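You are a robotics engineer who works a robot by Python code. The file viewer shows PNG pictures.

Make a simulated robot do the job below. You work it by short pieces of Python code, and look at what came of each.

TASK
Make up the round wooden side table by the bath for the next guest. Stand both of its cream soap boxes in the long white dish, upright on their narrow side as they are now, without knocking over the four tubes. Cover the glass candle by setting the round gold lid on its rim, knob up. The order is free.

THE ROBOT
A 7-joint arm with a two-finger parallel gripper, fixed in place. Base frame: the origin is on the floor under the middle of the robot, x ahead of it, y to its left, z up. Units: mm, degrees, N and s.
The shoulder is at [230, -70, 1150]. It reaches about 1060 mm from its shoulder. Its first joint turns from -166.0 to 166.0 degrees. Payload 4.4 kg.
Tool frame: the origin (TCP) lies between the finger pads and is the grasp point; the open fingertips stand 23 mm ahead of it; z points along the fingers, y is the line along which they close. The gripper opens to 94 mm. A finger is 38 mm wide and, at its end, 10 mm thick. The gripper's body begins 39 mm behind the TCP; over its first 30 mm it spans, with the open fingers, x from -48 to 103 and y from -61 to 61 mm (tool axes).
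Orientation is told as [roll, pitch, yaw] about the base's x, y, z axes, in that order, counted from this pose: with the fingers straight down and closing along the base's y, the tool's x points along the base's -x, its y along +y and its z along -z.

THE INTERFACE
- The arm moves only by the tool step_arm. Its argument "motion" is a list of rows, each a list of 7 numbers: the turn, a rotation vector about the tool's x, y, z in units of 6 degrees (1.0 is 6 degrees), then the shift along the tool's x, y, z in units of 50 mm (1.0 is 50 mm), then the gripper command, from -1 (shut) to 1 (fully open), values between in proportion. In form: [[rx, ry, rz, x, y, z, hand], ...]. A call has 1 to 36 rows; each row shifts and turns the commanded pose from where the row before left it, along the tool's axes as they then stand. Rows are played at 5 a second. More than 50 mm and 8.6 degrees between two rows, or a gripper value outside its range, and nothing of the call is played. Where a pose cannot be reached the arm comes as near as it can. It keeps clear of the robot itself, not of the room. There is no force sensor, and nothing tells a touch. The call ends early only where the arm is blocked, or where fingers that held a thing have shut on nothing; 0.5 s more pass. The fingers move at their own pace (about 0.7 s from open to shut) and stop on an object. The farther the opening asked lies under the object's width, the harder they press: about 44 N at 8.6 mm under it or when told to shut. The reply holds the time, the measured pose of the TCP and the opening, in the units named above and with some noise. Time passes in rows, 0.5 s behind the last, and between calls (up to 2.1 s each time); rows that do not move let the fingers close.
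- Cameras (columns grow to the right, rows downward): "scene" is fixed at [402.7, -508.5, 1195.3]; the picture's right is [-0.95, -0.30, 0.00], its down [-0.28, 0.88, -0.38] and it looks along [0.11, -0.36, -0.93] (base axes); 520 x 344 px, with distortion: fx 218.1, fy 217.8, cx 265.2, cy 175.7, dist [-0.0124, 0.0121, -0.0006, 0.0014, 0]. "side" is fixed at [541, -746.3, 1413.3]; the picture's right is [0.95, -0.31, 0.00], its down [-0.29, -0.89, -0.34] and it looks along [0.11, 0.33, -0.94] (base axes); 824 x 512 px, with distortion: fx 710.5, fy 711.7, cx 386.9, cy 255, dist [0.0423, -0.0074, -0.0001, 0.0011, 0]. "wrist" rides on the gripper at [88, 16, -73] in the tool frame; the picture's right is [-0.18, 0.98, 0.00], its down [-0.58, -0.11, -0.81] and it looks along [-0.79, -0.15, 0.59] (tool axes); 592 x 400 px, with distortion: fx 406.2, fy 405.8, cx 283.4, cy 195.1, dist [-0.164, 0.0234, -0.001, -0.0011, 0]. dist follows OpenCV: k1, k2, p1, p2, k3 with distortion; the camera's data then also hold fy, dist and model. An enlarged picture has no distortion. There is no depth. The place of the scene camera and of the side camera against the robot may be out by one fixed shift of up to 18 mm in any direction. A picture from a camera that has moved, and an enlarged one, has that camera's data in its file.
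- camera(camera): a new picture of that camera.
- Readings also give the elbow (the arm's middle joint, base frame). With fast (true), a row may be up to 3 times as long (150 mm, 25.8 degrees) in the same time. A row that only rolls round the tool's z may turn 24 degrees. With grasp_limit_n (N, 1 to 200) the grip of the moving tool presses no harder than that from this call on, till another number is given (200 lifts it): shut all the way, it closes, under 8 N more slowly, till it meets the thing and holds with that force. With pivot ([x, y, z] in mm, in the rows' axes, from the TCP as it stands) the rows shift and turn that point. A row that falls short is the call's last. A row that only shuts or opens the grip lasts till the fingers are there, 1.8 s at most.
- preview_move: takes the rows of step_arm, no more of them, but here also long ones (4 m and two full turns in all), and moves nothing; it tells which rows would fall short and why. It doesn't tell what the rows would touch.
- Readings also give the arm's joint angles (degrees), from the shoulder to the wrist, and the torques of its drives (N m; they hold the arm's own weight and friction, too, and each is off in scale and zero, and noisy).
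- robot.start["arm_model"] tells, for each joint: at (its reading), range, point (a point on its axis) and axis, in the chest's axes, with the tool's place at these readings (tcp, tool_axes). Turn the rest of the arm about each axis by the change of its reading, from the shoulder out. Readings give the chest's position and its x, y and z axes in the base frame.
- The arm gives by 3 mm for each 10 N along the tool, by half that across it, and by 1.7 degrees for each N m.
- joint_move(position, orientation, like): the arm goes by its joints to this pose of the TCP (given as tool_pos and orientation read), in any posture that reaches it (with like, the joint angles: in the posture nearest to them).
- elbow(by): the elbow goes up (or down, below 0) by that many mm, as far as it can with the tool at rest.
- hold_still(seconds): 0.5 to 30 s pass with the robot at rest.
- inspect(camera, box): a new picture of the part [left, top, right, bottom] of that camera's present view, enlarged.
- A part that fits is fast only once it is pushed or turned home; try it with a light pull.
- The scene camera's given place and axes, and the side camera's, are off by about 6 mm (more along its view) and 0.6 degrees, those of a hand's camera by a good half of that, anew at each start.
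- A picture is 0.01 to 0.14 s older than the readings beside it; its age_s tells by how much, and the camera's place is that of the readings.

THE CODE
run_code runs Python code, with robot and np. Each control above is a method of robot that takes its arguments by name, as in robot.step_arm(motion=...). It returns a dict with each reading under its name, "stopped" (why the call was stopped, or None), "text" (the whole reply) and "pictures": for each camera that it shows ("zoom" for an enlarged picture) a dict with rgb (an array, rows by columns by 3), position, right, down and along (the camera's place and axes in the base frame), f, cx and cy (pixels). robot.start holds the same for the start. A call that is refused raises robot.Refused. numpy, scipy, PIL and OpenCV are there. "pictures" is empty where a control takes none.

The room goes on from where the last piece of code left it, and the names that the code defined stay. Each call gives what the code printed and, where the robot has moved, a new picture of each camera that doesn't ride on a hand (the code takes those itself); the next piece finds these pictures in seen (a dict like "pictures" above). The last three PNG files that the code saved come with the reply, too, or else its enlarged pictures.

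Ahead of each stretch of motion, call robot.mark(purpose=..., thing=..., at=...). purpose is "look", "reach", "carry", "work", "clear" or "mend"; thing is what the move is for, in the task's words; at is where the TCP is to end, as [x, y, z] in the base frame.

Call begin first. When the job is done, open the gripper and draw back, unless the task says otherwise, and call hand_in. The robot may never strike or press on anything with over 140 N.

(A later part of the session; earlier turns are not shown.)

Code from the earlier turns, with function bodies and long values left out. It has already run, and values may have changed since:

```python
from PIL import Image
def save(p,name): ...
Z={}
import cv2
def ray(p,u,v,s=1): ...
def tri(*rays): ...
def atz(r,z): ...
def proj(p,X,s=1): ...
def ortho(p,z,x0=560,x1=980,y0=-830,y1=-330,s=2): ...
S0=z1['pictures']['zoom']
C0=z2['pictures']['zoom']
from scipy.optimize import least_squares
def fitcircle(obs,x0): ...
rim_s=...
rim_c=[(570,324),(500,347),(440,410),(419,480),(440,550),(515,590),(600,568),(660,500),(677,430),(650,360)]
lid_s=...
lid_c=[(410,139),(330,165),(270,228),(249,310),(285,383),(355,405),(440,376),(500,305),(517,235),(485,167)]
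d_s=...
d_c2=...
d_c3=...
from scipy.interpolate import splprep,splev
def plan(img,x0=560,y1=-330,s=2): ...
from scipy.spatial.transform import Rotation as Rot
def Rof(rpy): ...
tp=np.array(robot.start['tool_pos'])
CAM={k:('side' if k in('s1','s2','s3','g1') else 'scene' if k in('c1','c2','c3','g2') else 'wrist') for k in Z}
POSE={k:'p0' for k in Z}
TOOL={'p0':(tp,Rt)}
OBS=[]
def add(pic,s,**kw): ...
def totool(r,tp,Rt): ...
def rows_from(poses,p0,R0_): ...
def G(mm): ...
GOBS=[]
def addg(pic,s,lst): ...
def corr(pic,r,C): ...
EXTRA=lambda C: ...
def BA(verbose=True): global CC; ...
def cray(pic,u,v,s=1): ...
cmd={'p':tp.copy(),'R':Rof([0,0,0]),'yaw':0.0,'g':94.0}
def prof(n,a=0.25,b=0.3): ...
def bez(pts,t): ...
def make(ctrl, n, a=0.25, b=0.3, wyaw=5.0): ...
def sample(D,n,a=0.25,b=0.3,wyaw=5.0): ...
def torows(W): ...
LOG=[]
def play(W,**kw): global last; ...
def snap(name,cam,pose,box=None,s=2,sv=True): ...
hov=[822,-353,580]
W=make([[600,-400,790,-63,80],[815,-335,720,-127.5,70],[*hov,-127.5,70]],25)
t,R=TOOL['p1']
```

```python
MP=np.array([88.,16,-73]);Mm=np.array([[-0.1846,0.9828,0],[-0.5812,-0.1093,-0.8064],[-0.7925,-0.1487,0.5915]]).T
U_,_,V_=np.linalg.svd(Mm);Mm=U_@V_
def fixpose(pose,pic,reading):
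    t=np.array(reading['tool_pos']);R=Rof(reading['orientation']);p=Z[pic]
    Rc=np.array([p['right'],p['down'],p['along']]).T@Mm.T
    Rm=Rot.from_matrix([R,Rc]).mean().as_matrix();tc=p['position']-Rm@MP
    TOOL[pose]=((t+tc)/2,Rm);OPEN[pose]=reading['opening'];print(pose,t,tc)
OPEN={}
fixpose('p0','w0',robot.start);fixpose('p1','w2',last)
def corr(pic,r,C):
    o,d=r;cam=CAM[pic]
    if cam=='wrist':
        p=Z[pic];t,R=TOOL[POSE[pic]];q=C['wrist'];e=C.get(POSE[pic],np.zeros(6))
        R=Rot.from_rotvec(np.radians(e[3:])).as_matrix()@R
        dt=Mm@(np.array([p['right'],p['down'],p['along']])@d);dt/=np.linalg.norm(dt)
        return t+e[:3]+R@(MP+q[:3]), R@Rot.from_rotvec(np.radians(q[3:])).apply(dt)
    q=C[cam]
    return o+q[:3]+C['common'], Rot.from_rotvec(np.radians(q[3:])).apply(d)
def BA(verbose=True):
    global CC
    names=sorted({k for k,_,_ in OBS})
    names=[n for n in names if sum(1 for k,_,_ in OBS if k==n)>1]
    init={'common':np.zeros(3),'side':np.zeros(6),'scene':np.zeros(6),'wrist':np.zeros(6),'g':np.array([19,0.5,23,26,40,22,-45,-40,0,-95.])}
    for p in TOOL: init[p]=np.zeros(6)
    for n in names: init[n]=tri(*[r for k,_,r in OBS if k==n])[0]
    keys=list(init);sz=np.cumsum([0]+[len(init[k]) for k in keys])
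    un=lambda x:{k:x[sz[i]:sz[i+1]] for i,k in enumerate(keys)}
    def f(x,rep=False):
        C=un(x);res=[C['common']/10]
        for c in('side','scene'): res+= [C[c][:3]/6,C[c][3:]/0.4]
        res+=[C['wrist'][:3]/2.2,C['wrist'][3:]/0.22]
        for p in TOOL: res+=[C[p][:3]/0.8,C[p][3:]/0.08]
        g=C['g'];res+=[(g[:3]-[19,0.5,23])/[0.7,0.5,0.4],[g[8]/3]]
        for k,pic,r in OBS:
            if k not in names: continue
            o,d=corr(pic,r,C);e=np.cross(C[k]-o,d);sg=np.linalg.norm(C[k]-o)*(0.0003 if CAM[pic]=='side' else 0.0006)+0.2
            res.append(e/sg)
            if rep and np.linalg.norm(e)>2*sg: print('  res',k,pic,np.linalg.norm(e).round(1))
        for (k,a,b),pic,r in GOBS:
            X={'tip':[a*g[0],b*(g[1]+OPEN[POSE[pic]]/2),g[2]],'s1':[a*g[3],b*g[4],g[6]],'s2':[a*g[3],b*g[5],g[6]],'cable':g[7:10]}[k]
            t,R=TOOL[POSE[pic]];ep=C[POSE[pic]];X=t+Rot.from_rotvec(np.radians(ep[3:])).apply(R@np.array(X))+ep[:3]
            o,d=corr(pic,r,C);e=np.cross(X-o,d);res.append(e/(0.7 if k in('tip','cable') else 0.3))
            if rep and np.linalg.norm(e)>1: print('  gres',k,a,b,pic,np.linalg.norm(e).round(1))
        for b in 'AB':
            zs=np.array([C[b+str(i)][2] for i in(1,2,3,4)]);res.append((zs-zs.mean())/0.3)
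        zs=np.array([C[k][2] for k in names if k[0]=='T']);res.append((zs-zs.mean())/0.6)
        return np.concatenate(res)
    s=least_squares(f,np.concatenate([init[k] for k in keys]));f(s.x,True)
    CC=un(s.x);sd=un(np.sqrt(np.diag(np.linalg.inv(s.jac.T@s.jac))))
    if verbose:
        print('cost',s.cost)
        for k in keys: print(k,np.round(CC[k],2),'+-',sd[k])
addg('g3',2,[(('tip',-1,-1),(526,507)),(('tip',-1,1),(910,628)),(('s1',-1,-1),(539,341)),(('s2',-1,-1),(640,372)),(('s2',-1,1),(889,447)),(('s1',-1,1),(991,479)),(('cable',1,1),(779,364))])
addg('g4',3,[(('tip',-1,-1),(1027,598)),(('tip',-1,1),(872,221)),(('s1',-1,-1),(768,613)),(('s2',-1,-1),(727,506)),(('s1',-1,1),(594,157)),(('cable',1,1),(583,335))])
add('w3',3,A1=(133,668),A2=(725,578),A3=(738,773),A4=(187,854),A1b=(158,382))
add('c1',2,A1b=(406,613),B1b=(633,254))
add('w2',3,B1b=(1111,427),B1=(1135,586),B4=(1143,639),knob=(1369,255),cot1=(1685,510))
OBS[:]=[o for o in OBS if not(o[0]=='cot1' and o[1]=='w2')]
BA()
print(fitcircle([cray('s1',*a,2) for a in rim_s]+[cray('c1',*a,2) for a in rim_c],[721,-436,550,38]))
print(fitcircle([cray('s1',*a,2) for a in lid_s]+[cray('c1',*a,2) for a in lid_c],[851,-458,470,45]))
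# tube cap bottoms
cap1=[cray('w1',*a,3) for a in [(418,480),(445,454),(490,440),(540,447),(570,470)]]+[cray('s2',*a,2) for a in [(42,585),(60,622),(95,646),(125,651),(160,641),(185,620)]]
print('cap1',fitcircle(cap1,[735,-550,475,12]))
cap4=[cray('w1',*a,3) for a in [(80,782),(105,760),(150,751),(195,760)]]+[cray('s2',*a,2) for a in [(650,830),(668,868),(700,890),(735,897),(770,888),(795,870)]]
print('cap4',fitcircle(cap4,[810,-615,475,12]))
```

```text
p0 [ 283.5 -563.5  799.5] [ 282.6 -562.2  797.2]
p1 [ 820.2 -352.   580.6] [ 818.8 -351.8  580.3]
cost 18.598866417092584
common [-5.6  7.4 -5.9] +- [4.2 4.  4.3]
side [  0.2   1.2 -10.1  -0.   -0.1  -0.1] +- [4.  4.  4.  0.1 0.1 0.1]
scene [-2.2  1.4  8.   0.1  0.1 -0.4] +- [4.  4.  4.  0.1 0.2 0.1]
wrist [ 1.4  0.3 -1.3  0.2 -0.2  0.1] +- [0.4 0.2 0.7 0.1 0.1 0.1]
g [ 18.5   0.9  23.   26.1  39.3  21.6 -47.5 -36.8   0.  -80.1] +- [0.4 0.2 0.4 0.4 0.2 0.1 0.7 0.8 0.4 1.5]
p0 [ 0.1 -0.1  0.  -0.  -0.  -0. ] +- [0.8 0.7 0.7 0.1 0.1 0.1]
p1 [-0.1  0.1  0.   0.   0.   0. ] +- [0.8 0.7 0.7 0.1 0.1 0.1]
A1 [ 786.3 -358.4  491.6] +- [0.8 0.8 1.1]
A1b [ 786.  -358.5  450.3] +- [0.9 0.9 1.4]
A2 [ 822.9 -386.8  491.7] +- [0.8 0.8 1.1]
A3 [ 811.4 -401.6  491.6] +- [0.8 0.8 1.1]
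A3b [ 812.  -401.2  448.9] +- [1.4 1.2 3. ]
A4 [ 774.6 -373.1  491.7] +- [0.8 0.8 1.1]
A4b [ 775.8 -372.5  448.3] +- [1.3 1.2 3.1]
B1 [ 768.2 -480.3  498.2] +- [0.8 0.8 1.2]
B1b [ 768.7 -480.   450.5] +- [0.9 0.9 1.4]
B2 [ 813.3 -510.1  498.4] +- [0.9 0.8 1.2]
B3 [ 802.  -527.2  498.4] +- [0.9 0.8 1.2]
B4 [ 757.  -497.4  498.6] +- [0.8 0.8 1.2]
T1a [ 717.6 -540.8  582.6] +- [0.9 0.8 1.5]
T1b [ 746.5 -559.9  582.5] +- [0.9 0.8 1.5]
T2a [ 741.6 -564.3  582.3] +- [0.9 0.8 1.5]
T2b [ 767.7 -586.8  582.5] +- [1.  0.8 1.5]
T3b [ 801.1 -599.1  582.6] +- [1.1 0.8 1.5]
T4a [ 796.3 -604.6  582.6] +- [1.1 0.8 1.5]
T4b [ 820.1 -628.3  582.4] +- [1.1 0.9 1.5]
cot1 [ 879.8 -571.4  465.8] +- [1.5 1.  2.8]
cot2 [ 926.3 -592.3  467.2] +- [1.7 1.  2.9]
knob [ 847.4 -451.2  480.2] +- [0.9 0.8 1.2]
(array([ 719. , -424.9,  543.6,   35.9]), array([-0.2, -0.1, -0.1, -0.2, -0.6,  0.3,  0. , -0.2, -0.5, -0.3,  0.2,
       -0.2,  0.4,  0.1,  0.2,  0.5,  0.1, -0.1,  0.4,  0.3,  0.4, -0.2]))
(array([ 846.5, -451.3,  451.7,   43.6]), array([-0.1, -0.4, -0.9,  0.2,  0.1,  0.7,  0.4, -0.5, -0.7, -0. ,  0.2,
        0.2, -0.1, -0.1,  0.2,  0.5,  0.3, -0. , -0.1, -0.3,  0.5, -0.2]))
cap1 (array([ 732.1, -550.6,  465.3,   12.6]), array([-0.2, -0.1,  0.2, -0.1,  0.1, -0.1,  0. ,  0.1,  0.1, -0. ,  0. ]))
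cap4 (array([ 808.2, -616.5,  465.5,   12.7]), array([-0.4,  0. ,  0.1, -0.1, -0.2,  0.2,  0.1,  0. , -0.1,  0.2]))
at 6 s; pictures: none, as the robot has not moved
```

```python
def cpic(name):
    p=dict(Z[name])
    for k in('right','down','along'):
        o,d=corr(name,(np.array(Z[name]['position'],float),np.array(Z[name][k],float)),CC);p[k]=d
    p['position']=o;return p
d_w1=[(710,0),(900,67),(1050,126),(1150,175),(1200,225),(1219,285),(1200,350),(1122,468),(950,637),(800,765),(615,918)]
for z in range(494,520,2):
    a=np.array([atz(cray('s3',*q,2),z)[:2] for q in d_s+d_s[:1]])
    tck,_=splprep(a.T,s=3,per=1);cur=np.array(splev(np.linspace(0,1,3000),tck)).T
    b=np.array([atz(cray('c2',*q,2),z)[:2] for q in d_c2]+[atz(cray('c3',*q,2),z)[:2] for q in d_c3])
    b2=np.array([atz(cray('w1',*q,3),z)[:2] for q in d_w1])
    print(z,[np.sqrt(np.mean([np.min(np.sum((cur-q)**2,1)) for q in bb])).round(2) for bb in(b,b2)])
a=np.array([atz(cray('s3',*q,2),506)[:2] for q in d_s+d_s[:1]])
tck,_=splprep(a.T,s=3,per=1);rimc=np.array(splev(np.linspace(0,1,3000),tck)).T
m=cv2.moments(rimc.astype(np.float32));DC=np.array([m['m10'],m['m01']])/m['m00'];th=0.5*np.arctan2(2*m['mu11'],m['mu20']-m['mu02']);print(DC,np.degrees(th))
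U=np.array([np.cos(th),np.sin(th)]);V=np.array([-np.sin(th),np.cos(th)])
uv=lambda X:np.array([(np.array(X)[...,:2]-DC)@U,(np.array(X)[...,:2]-DC)@V]).T
xy=lambda u,v:DC+u*U+v*V
print(uv(rimc).min(0),uv(rimc).max(0))
for k in CC:
    if k[0] in 'ABTk': print(k,uv(CC[k]))
print('candle',uv([719,-425]))
def orthouv(p,z,s=3):
    UU,VV=np.meshgrid(np.arange(-180,180,1/s),np.arange(110,-110,-1/s))
    X=DC+UU.reshape(-1,1)*U+VV.reshape(-1,1)*V
    q=proj(p,np.c_[X,np.full(len(X),z)]).astype(np.float32)
    im=cv2.remap(p['rgb'],q[:,0].reshape(UU.shape),q[:,1].reshape(UU.shape),cv2.INTER_CUBIC)
    g=cv2.GaussianBlur(im.mean(2),(0,0),2);g=np.clip(128+(g-cv2.GaussianBlur(g,(0,0),25))*12,0,255).astype(np.uint8)
    im=np.dstack([g]*3).copy()
    for u in range(-150,180,50): 
        for v in range(-100,110,25): cv2.circle(im,((u+180)*s,(110-v)*s),2,(255,0,0),-1);cv2.putText(im,f'{u},{v}',((u+180)*s,(110-v)*s),0,0.35,(255,255,0),1)
    return im
Z['C0']=C0;CAM['C0']='scene'
Image.fromarray(np.vstack([orthouv(cpic('s3'),465.4),orthouv(cpic('C0'),465.4)])).save('floor.png')
```

```text
494 [np.float64(2.94), np.float64(6.71)]
496 [np.float64(2.46), np.float64(5.47)]
498 [np.float64(1.99), np.float64(4.22)]
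500 [np.float64(1.53), np.float64(2.98)]
502 [np.float64(1.12), np.float64(1.78)]
504 [np.float64(0.79), np.float64(0.84)]
506 [np.float64(0.7), np.float64(1.29)]
508 [np.float64(0.92), np.float64(2.46)]
510 [np.float64(1.3), np.float64(3.73)]
512 [np.float64(1.74), np.float64(5.04)]
514 [np.float64(2.2), np.float64(6.36)]
516 [np.float64(2.67), np.float64(7.7)]
518 [np.float64(3.14), np.float64(9.05)]
[ 729.9 -603.8] -36.28581986664395
[-169.2  -96.2] [169.8  96.4]
A1 [-99.8 231.1]
A1b [-100.   230.9]
A2 [-53.5 229.9]
A3 [-54.  211.2]
A3b [-53.8 211.8]
A4 [-100.5  212.4]
A4b [-99.9 213.5]
B1 [-42.3 122.2]
B1b [-42.  122.7]
B2 [ 11.8 124.8]
B3 [ 12.8 104.4]
B4 [-41.1 101.7]
T1a [-47.2  43.5]
T1b [-12.6  45.1]
T2a [-14.   38.8]
T2b [20.4 36. ]
T3b [54.6 45.9]
T4a [53.9 38.6]
T4b [87.2 33.6]
knob [  4.4 192.5]
candle [-114.6  137.6]
at 6 s; pictures: floor.png
```

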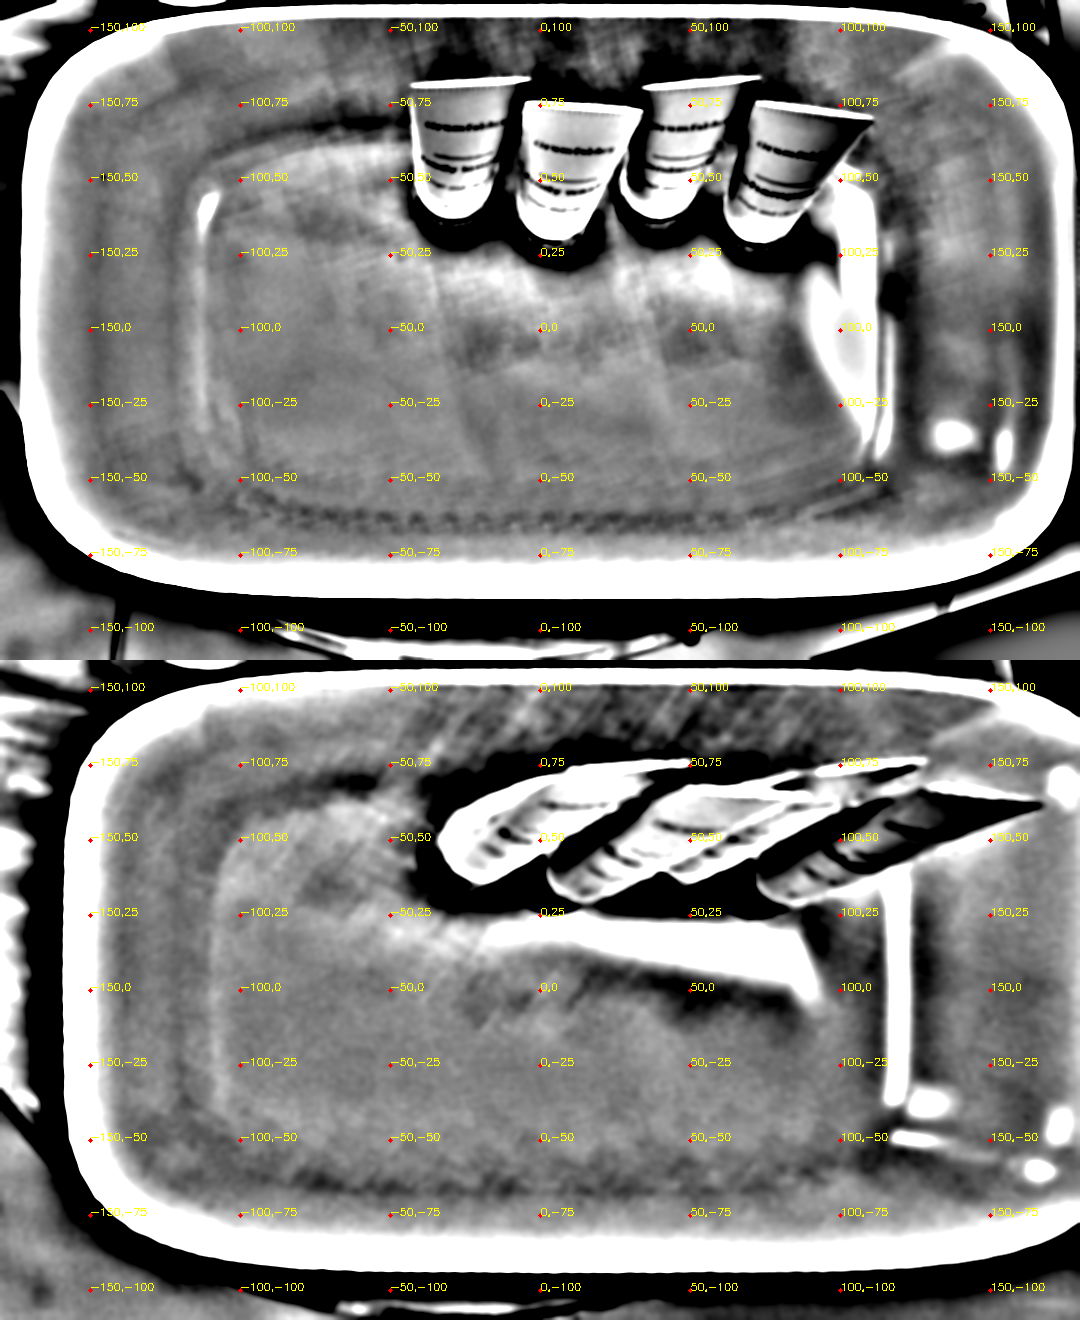

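```python
cmd['p']=TOOL['p1'][0]+CC['p1'][:3]
Ac=np.mean([CC['A%d'%i] for i in(1,2,3,4)],0)
yawA=-127.8
gA=Ac+Rof([0,0,yawA])[:,0]*6;gA[2]=489
print(Ac,gA)
W=make([[gA[0]+2,gA[1]+3,560,yawA,68],[gA[0],gA[1],535,yawA,66],[*gA,yawA,66]],9,0.3,0.5)
print(W)
robot.mark(purpose='reach',thing='cream soap box (face soap)',at=[float(x) for x in gA])
if play(W):
    snap('w4','wrist','p2',s=2);fixpose('p2','w4',last)
    snap('g5','side','p2',[410,130,570,280])
```

```text
[ 798.8 -380.   491.6] [ 802.5 -375.2  489. ]
[[ 817.4 -354.5  577.6 -127.5   69.7]
 [ 812.6 -361.1  569.  -127.6   68.9]
 [ 807.9 -367.7  556.1 -127.7   67.9]
 [ 804.9 -371.8  541.3 -127.8   67.1]
 [ 803.4 -373.9  525.9 -127.8   66.5]
 [ 802.7 -374.9  511.4 -127.8   66.2]
 [ 802.5 -375.2  499.5 -127.8   66. ]
 [ 802.5 -375.2  491.7 -127.8   66. ]
 [ 802.5 -375.2  489.  -127.8   66. ]]
max step 15.613247361344282 0.09327855425272906
time_s: 8.4
tool_pos: [804.6, -374.5, 489.3]
orientation: [-0.2, 0.0, -127.5]
opening: 67.5
joint angles: [21.2, 99.9, -11.7, 58.3, 29.1, 24.5, 81.4]
joint torques: [1.82, -28.83, -1.82, -7.11, 0.34, -0.36, -0.16]
elbow: [646.7, -243.2, 1027.6]
joints allow a turn about the tool's z of: [110.0, -310.0]
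chest position: [230.8, -0.9, 1150.4]
chest axes: [[1.0, 0.0, -0.0016], [0.0, 1.0, 0.0008], [0.0016, -0.0008, 1.0]] | stopped None | pics []
cmd [ 802.5 -375.2  489. ] -127.8 err [2.1 0.7 0.3]
p2 [ 804.6 -374.5  489.3] [ 805.  -376.5  486.9]
at 8 s; pictures: scene, side, w4.png, g5.png
```

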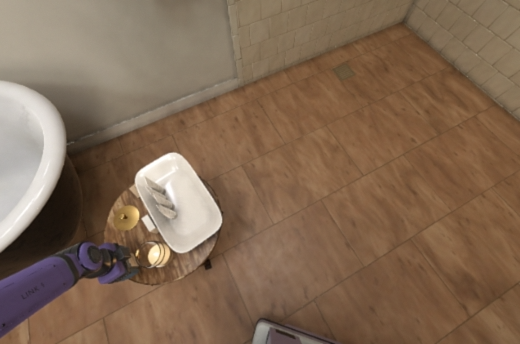

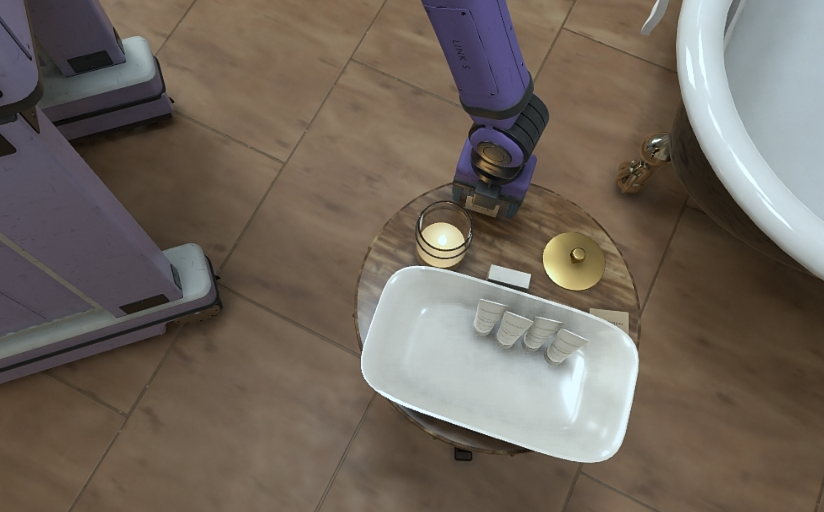

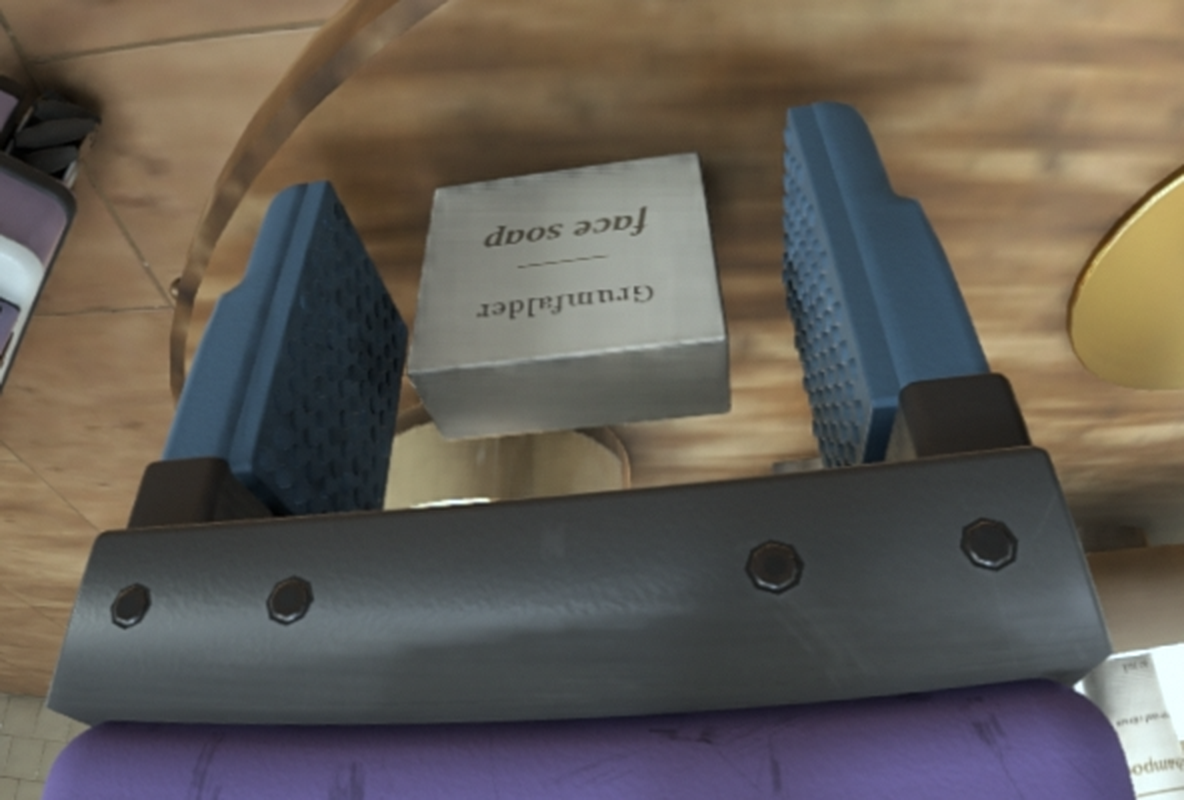

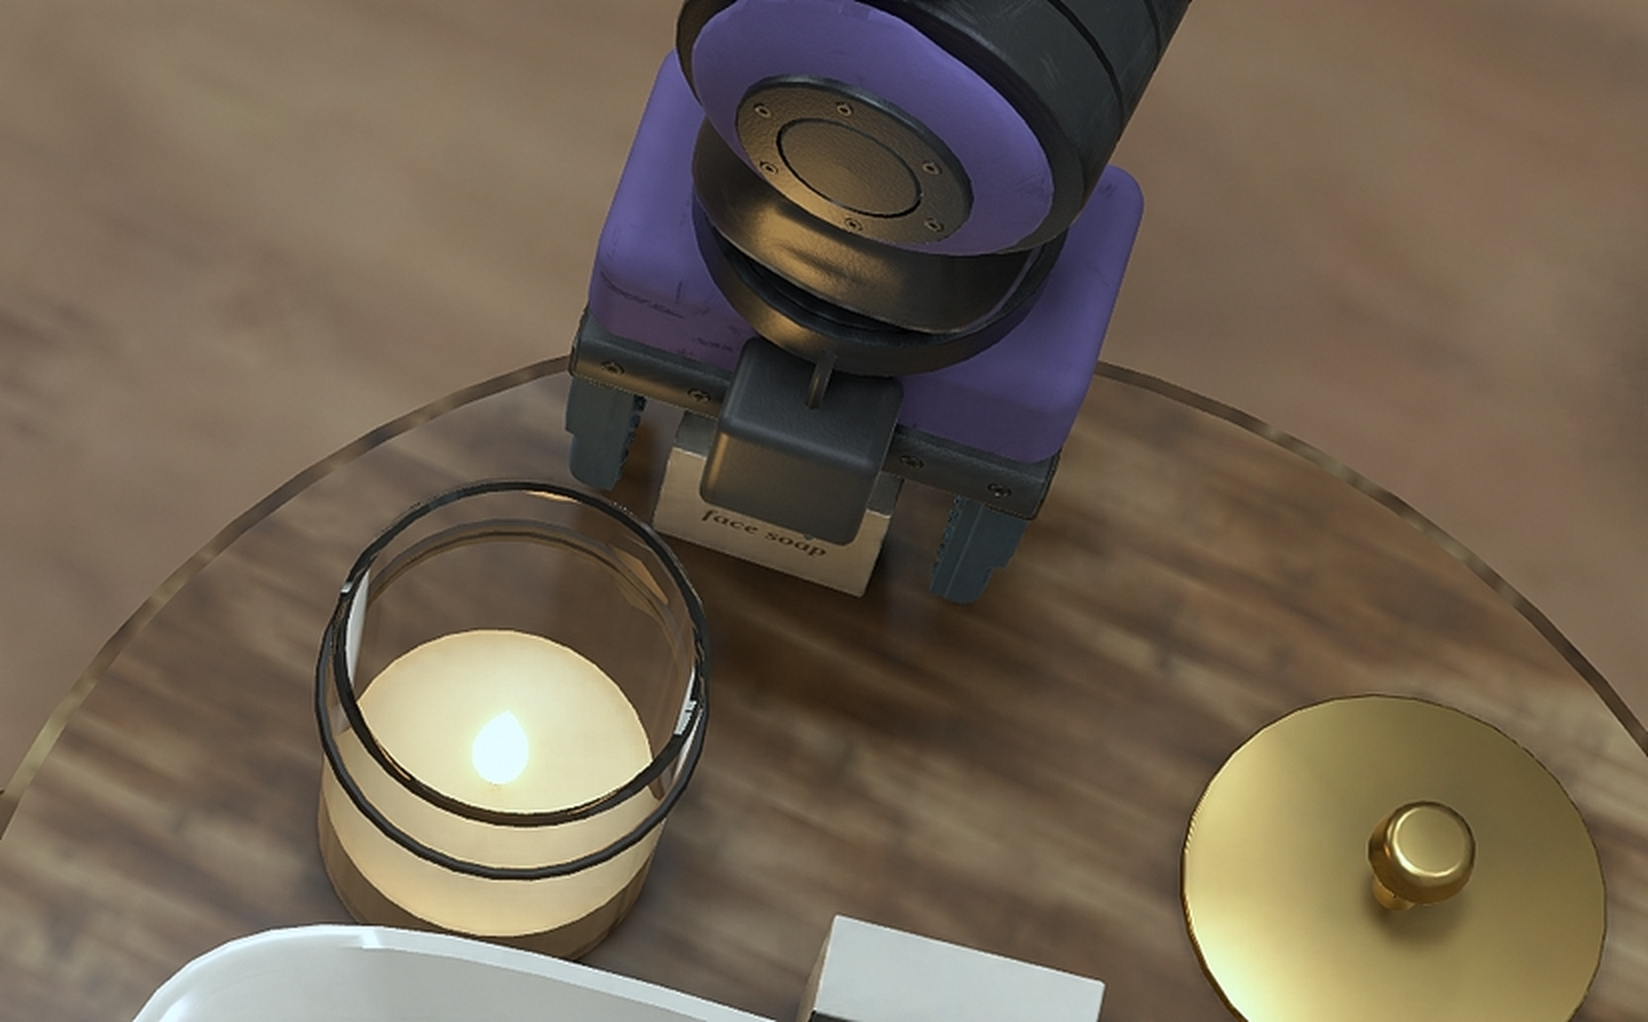

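```python
add('w4',2,A1=(409,373),A2=(727,337),A3=(731,412),A4=(446,440),A1b=(435,189))
addg('g5',2,[(('tip',-1,-1),(612,490)),(('tip',-1,1),(931,592)),(('s1',-1,-1),(612,368)),(('s2',-1,-1),(699,395)),(('s2',-1,1),(912,462)),(('s1',-1,1),(999,490)),(('cable',1,1),(814,404))])
BA(False)
for k in['p0','p1','p2','wrist','A1','A2','A3','A4','A1b','B1','B3']: print(k,CC[k])
t,R=TOOL['p2'];t=t+CC['p2'][:3];print(t)
for k in['A1','A2','A3','A4','A1b']: print(k,R.T@(CC[k]-t))
print('knob now',atz(cray('g5',1430,841,2),480.2))
snap('s4','side','p2',[340,160,660,470],s=1)
d=np.abs(Z['s4']['rgb'].astype(int)-S0['rgb']).astype(np.uint8);Image.fromarray(np.vstack([Z['s4']['rgb'],d])).save('s4.png')
```

```text
res knob s1 1.1
p0 [ 0.1 -0.3 -0.1 -0.  -0.  -0. ]
p1 [ 0.  -0.3 -0.2 -0.   0.   0. ]
p2 [-0.   0.5  0.3  0.   0.  -0. ]
wrist [ 1.6  0.3 -1.5  0.2 -0.2  0.1]
A1 [ 786.3 -358.9  491.2]
A2 [ 822.9 -387.2  491.2]
A3 [ 811.5 -402.   491.2]
A4 [ 774.7 -373.5  491.2]
A1b [ 786.  -358.7  450. ]
B1 [ 768.1 -480.7  498. ]
B3 [ 802.  -527.6  498.2]
[ 804.7 -375.   488.4]
A1 [  1.5 -24.4  -2.7]
A2 [ 1.4 21.8 -2.9]
A3 [-17.4  21.8  -2.8]
A4 [-17.1 -24.7  -2.7]
A1b [  1.5 -24.7  38.5]
knob now [ 892.3 -498.4  480.2]
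at 8 s; pictures: s4.png
```

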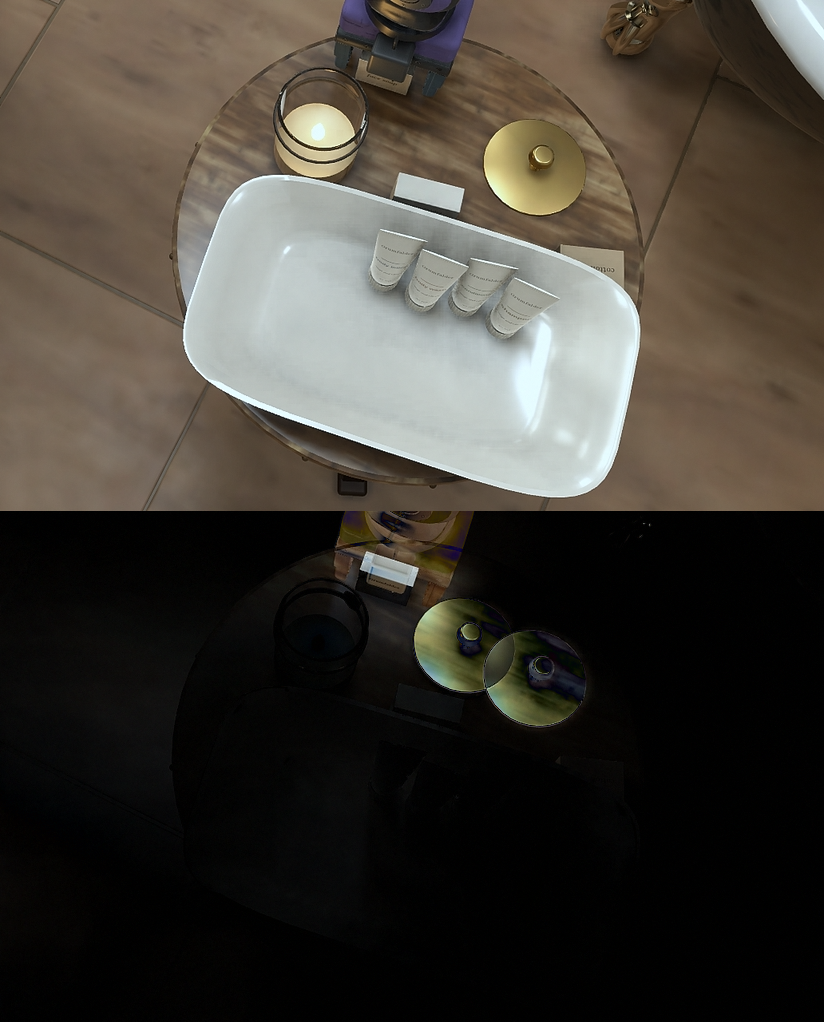

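```python
cmd['p']=t.copy();cmd['yaw']=-127.6;cmd['R']=Rof([0,0,-127.6])
q=t+cmd['R']@np.array([0,-1.3,0])
play(np.array([[*q,-127.6,0],[*q,-127.6,0]]),grasp_limit_n=15)
snap('w5','wrist','p3',s=2);fixpose('p3','w5',last)
```

```text
max step 1.3000000000000302 0.0
time_s: 9.5
tool_pos: [804.7, -374.5, 489.2]
orientation: [-0.1, 0.0, -128.0]
opening: 52.5
joint angles: [21.3, 99.7, -11.6, 58.7, 29.3, 24.1, 81.5]
joint torques: [1.65, -28.08, -1.59, -6.81, 0.23, -0.4, -0.17]
elbow: [649.2, -243.0, 1031.5]
joints allow a turn about the tool's z of: [110.0, -310.0]
chest position: [230.8, -0.9, 1150.4]
chest axes: [[1.0, 0.0, -0.0016], [0.0, 1.0, 0.0008], [0.0016, -0.0008, 1.0]] | stopped None | pics []
cmd [ 803.7 -374.2  488.4] -127.6 err [ 1.  -0.3  0.8]
p3 [ 804.7 -374.5  489.2] [ 804.7 -374.6  487.8]
at 10 s; pictures: scene, side, w5.png
```

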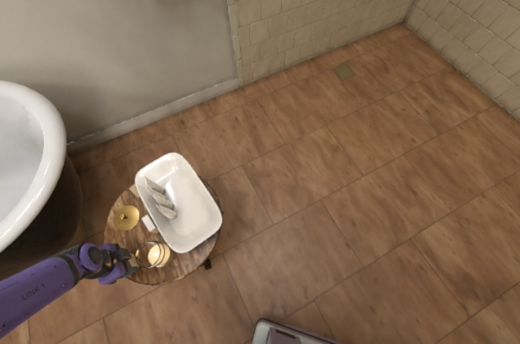

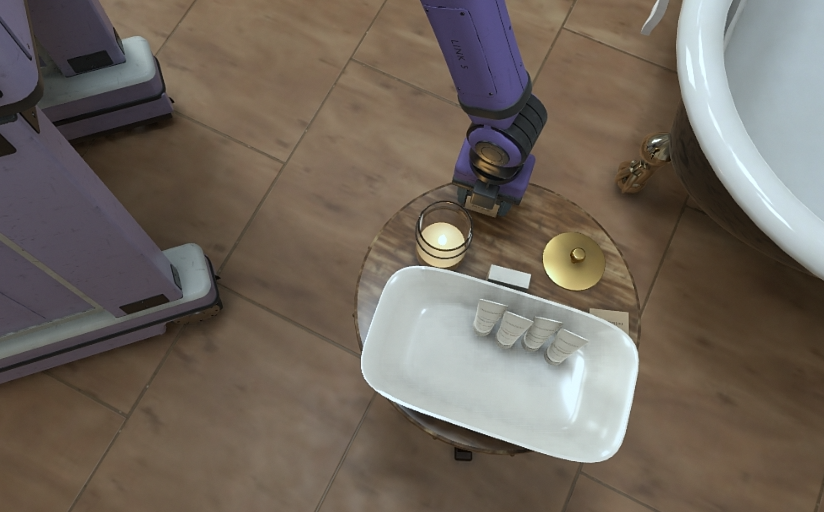

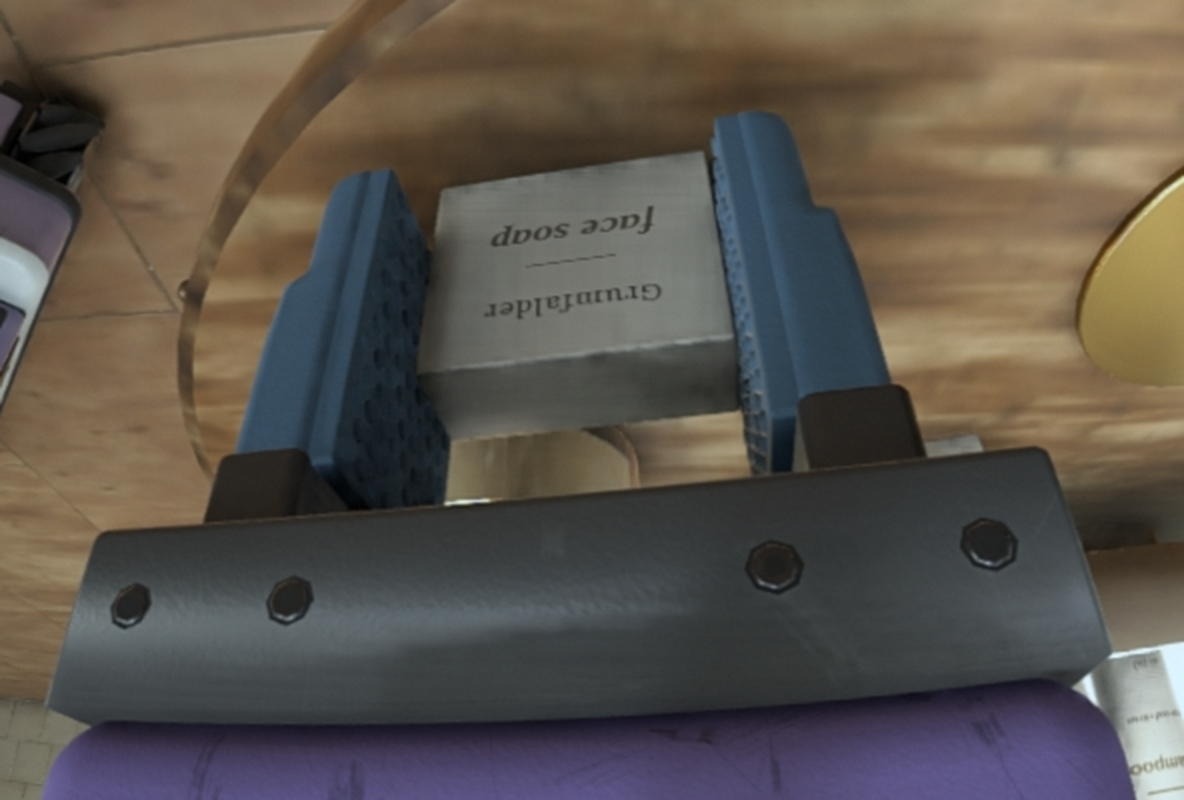

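```python
from scipy.interpolate import BSpline
def bsp(ctrl,n,a=0.2,b=0.25,wyaw=3.0,k=2):
    pts=np.array([[*cmd['p'],cmd['yaw'],cmd['g']]]+list(ctrl),float);m=len(pts)
    kn=np.r_[np.zeros(k),np.linspace(0,1,m-k+1),np.ones(k)]
    return sample(BSpline(kn,pts,k)(np.linspace(0,1,1000)),n,a,b,wyaw)
yawD=float(np.degrees(th))
pA=xy(-50,-24);p=cmd['p']
W=bsp([[p[0],p[1],560,-127.6,0],[p[0],p[1],665,-120,0],[*pA,665,yawD,0],[*pA,575,yawD,0]],22)
W=np.vstack([[[*p,-127.6,0]]*3,W])
print(np.c_[uv(W[:,:2]),W[:,2:4]])
robot.mark(purpose='carry',thing='cream soap box (face soap) to the long white dish',at=[float(pA[0]),float(pA[1]),503.5])
if play(W):
    snap('w6','wrist','p4',s=2);fixpose('p4','w6',last)
    snap('g6','side','p4',[380,260,600,420])
    snap('g7','scene','p4',[120,170,230,270],s=3)
```

```text
[[ -76.4  228.7  488.4 -127.6]
 [ -76.4  228.7  488.4 -127.6]
 [ -76.4  228.7  488.4 -127.6]
 [ -76.4  228.7  493.8 -127.6]
 [ -76.4  228.7  509.1 -127.5]
 [ -76.4  228.7  532.4 -127.2]
 [ -76.4  228.7  560.6 -126.5]
 [ -76.4  228.7  590.4 -125.2]
 [ -76.3  228.1  619.6 -123.1]
 [ -75.1  215.9  640.6 -117.5]
 [ -73.1  197.5  651.7 -110.6]
 [ -71.   177.4  658.1 -103.5]
 [ -68.9  156.7  661.8  -96.4]
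 [ -66.7  135.8  663.9  -89.3]
 [ -64.5  114.6  664.9  -82.2]
 [ -62.3   93.4  664.9  -75.2]
 [ -60.1   72.2  663.5  -68.1]
 [ -57.8   51.1  660.3  -61.2]
 [ -55.7   30.3  654.3  -54.3]
 [ -53.6   10.3  644.3  -47.6]
 [ -51.8   -6.8  629.1  -42. ]
 [ -50.6  -18.1  609.8  -38.3]
 [ -50.1  -22.8  591.5  -36.7]
 [ -50.   -23.9  579.2  -36.3]
 [ -50.   -24.   575.   -36.3]]
max step 29.73765285752063 7.1163285441945945
time_s: 15.2
tool_pos: [673.9, -591.8, 576.4]
orientation: [-0.1, 0.2, -36.6]
opening: 46.9
joint angles: [53.6, 90.3, 6.9, 63.9, -15.7, 26.8, -3.0]
joint torques: [1.67, -30.05, 1.81, -7.51, 0.39, -0.41, -0.16]
elbow: [508.9, -442.4, 1105.6]
joints allow a turn about the tool's z of: [220.0, -190.0]
chest position: [232.5, -1.4, 1148.5]
chest axes: [[1.0, -0.0001, -0.0014], [0.0001, 1.0, 0.0013], [0.0014, -0.0013, 1.0]] | stopped None | pics []
cmd [ 675.4 -593.5  575. ] -36.28581986664395 err [-1.5  1.7  1.4]
p4 [ 673.9 -591.8  576.4] [ 675.3 -593.5  574.4]
at 15 s; pictures: scene, side, w6.png, g6.png, g7.png
```

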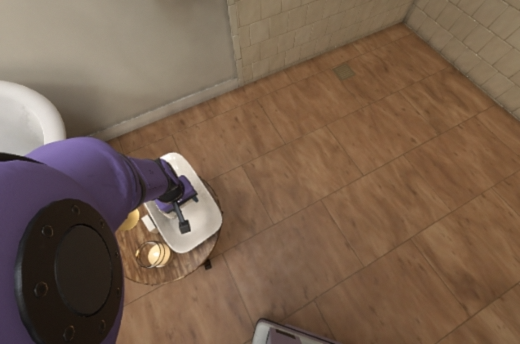

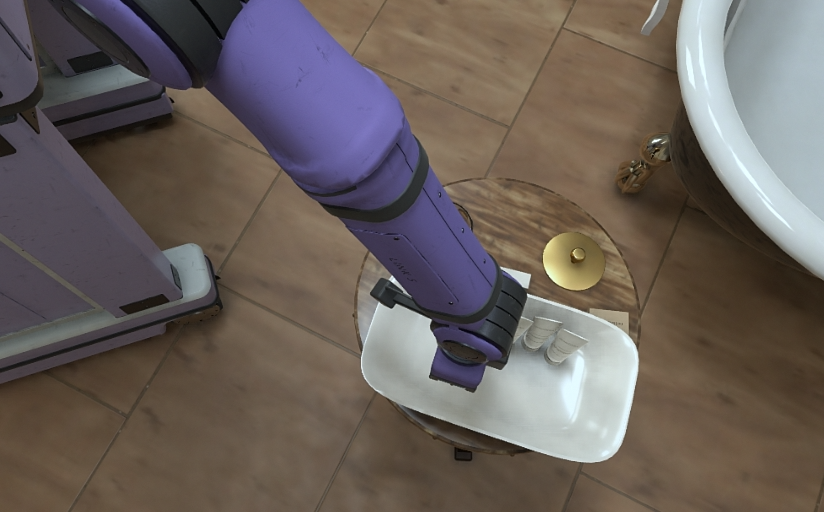

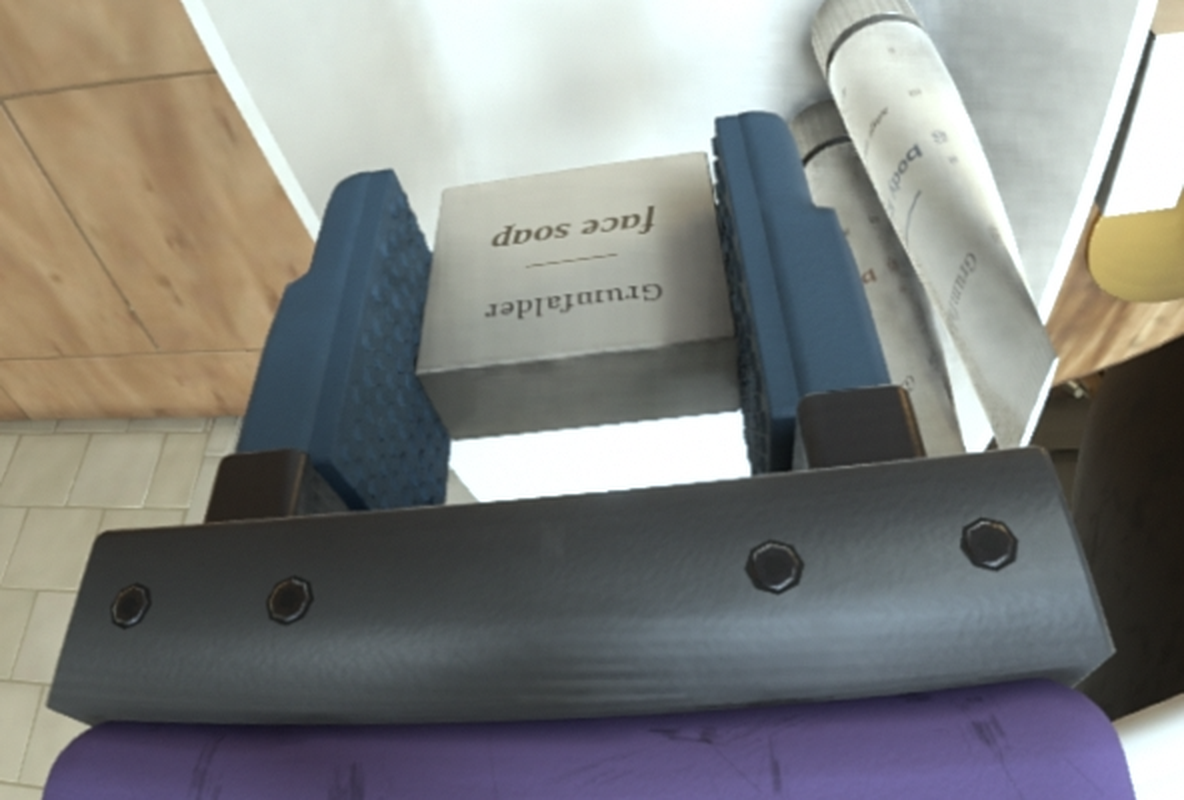

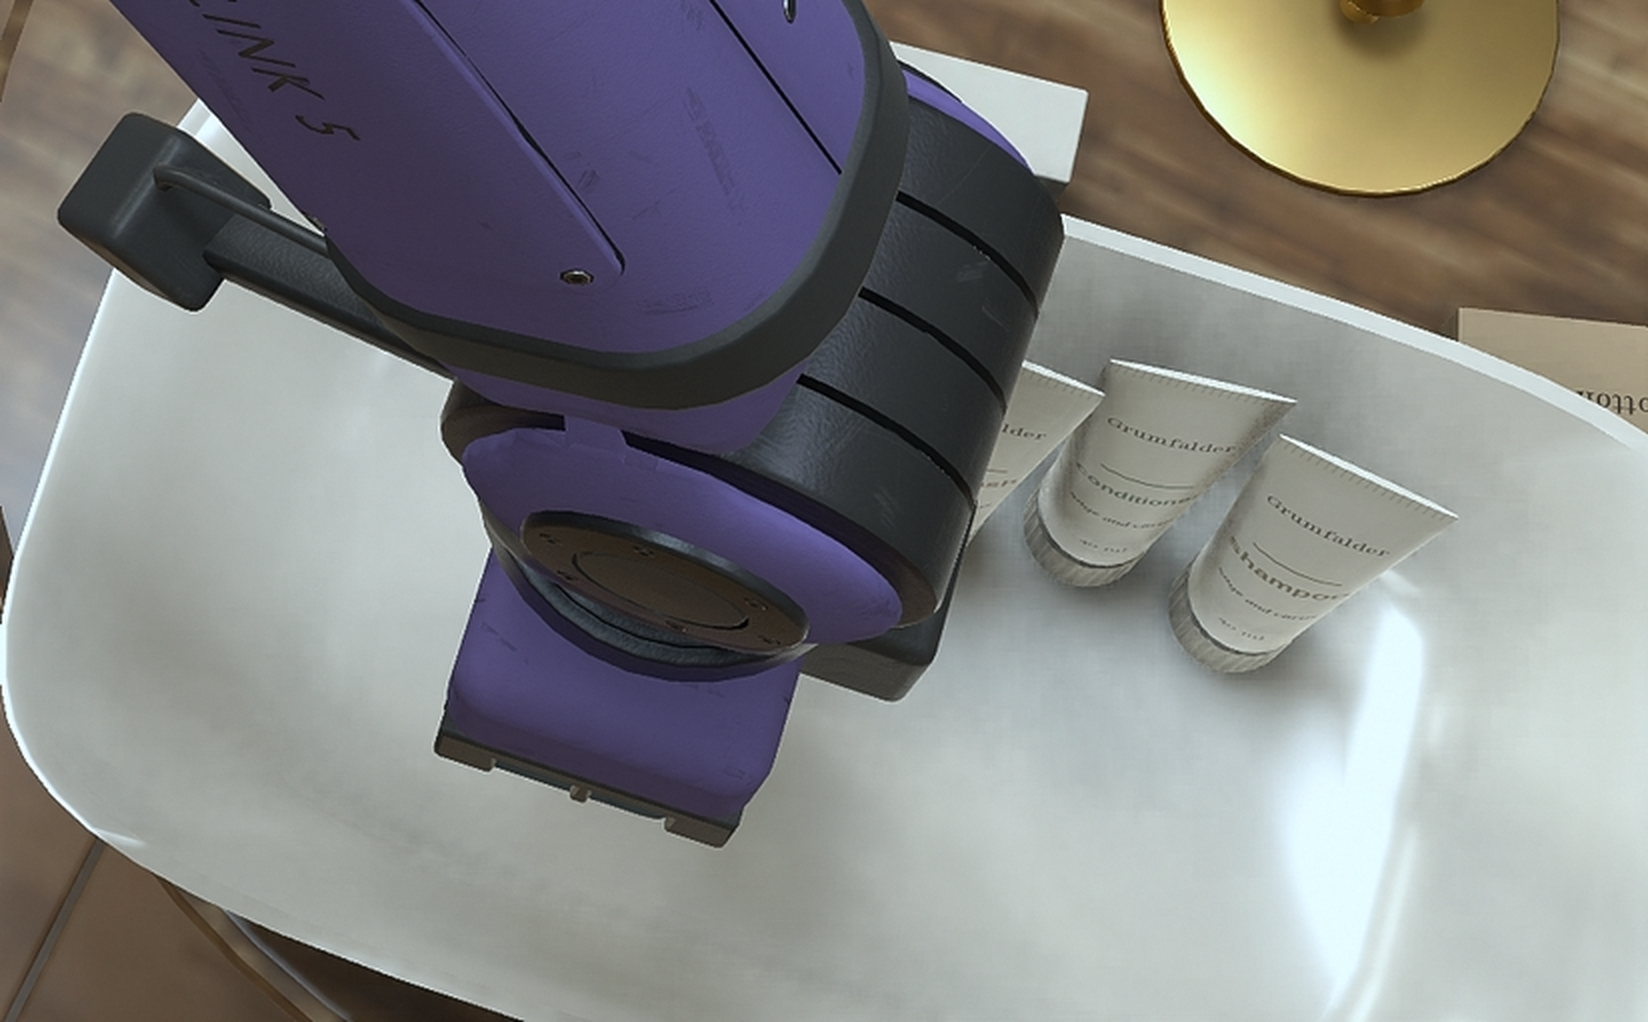

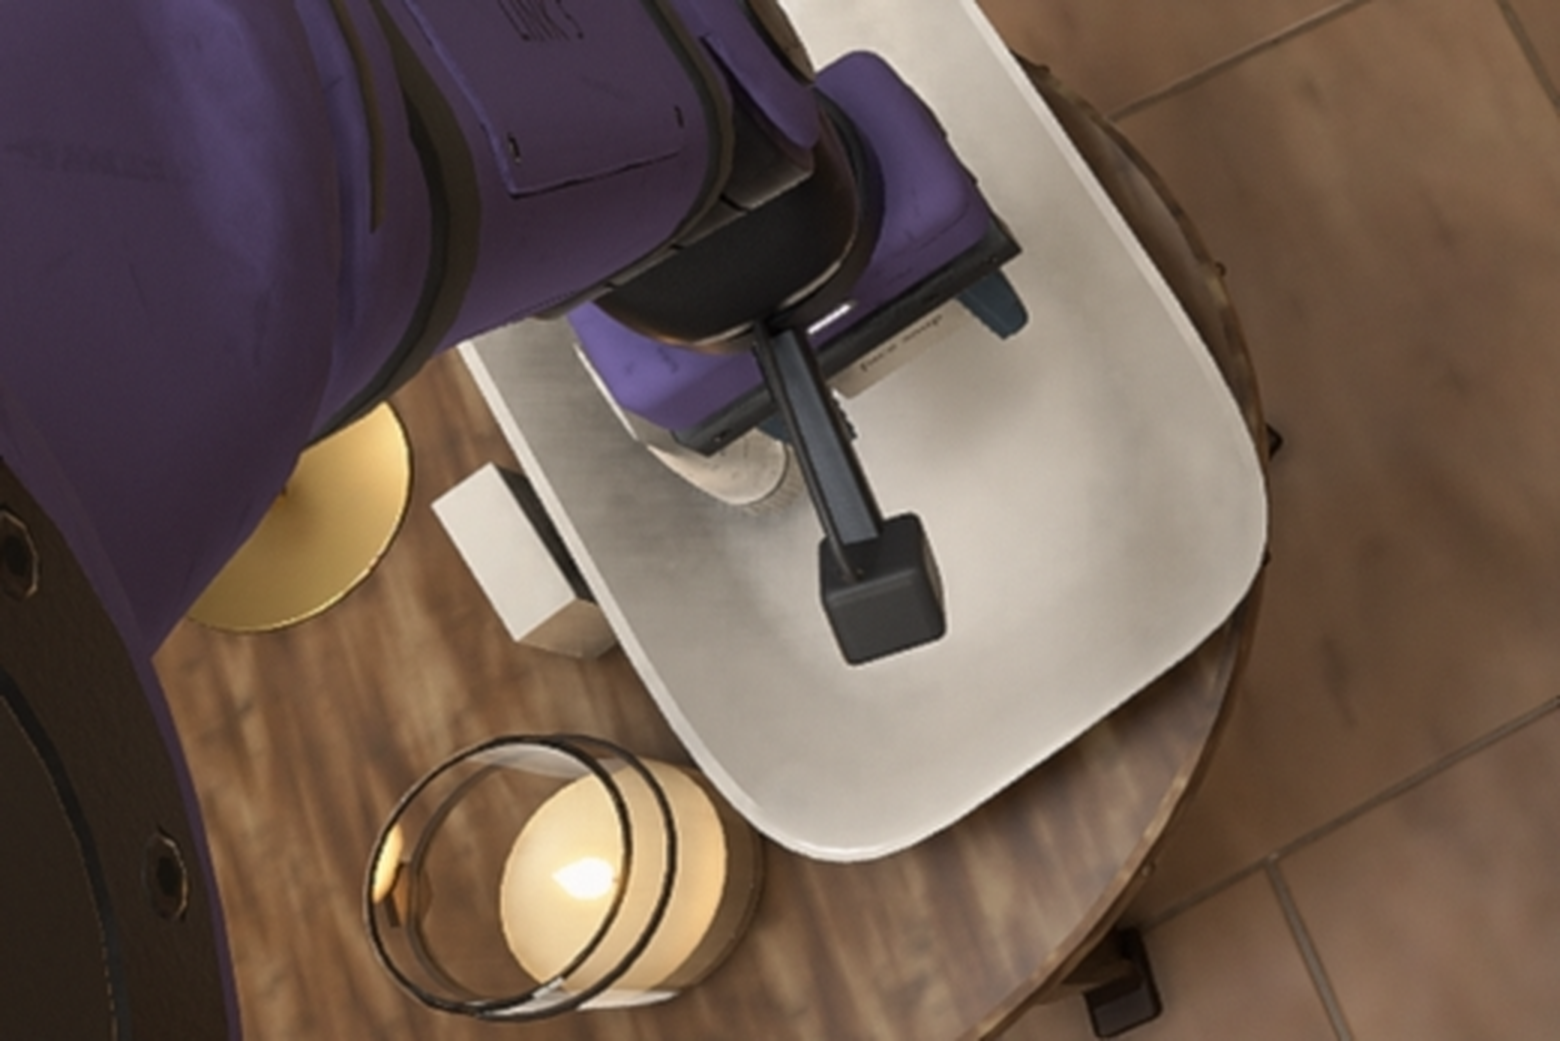

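```python
add('w6',2,T1a=(1057,360),B3=(1101,216),B4=(1154,34))
BA(False)
t,R=TOOL['p4'];t=t+CC['p4'][:3];print(t,CC['p4'],R.T@(CC['T1a']-t))
cap1=[cray('w1',*a,3) for a in [(418,480),(445,454),(490,440),(540,447),(570,470)]]+[cray('s2',*a,2) for a in [(42,585),(60,622),(95,646),(125,651),(160,641),(185,620)]]
f1=fitcircle(cap1,[735,-550,475,12])[0]
cap2=[cray('w1',*a,3) for a in [(275,580),(300,556),(345,543),(390,549)]]+[cray('s2',*a,2) for a in [(232,690),(250,728),(285,752),(320,757),(355,746)]]+[cray('w6',*a,2) for a in [(792,120),(805,106),(826,99)]]
f2=fitcircle(cap2,[755,-575,475,12]);print(f1,f2)
print('held bottom',(TOOL['p2'][0]+CC['p2'][:3])[2]-CC['A1b'][2])
assert (R.T@(CC['T1a']-t))[1]>63 and abs(f1[2]-465)<1.5
cmd['p']=(cmd['p']+t)/2
W=make([[*pA,503.2,yawD,0]],9,0.25,0.65)
if play(W):
    snap('w7','wrist','p5',s=2);fixpose('p5','w7',last)
    snap('g8','scene','p5',[150,185,225,250],s=3)
```

```text
res knob s1 1.1
[ 674.7 -592.9  575. ] [ 0.1 -0.3 -0.4 -0.  -0.  -0. ] [-3.4 66.9 -9.4]
[ 732.  -550.9  465.2   12.6] (array([ 754.3, -576.3,  465.3,   12.4]), array([-0.1,  0. ,  0.3,  0.1,  0.2,  0.3,  0.2,  0.1,  0. , -0.6, -0. ,
       -0.3]))
held bottom 38.55382574788365
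max step 11.842754725729717 0.0
time_s: 17.2
tool_pos: [675.2, -594.6, 505.1]
orientation: [-0.1, 0.2, -36.6]
opening: 46.9
joint angles: [53.3, 100.3, 7.4, 51.4, -15.3, 29.2, -4.5]
joint torques: [1.22, -27.76, 1.44, -7.93, 0.29, -0.64, -0.15]
elbow: [502.1, -429.0, 1025.9]
joints allow a turn about the tool's z of: [210.0, -190.0]
chest position: [232.4, -1.3, 1148.5]
chest axes: [[1.0, 0.0, -0.0013], [0.0, 1.0, 0.0012], [0.0013, -0.0012, 1.0]] | stopped None | pics []
cmd [ 675.4 -593.5  503.2] -36.28581986664395 err [-0.2 -1.1  1.9]
p5 [ 675.2 -594.6  505.1] [ 675.3 -593.1  504.2]
at 17 s; pictures: scene, side, w7.png, g8.png
```

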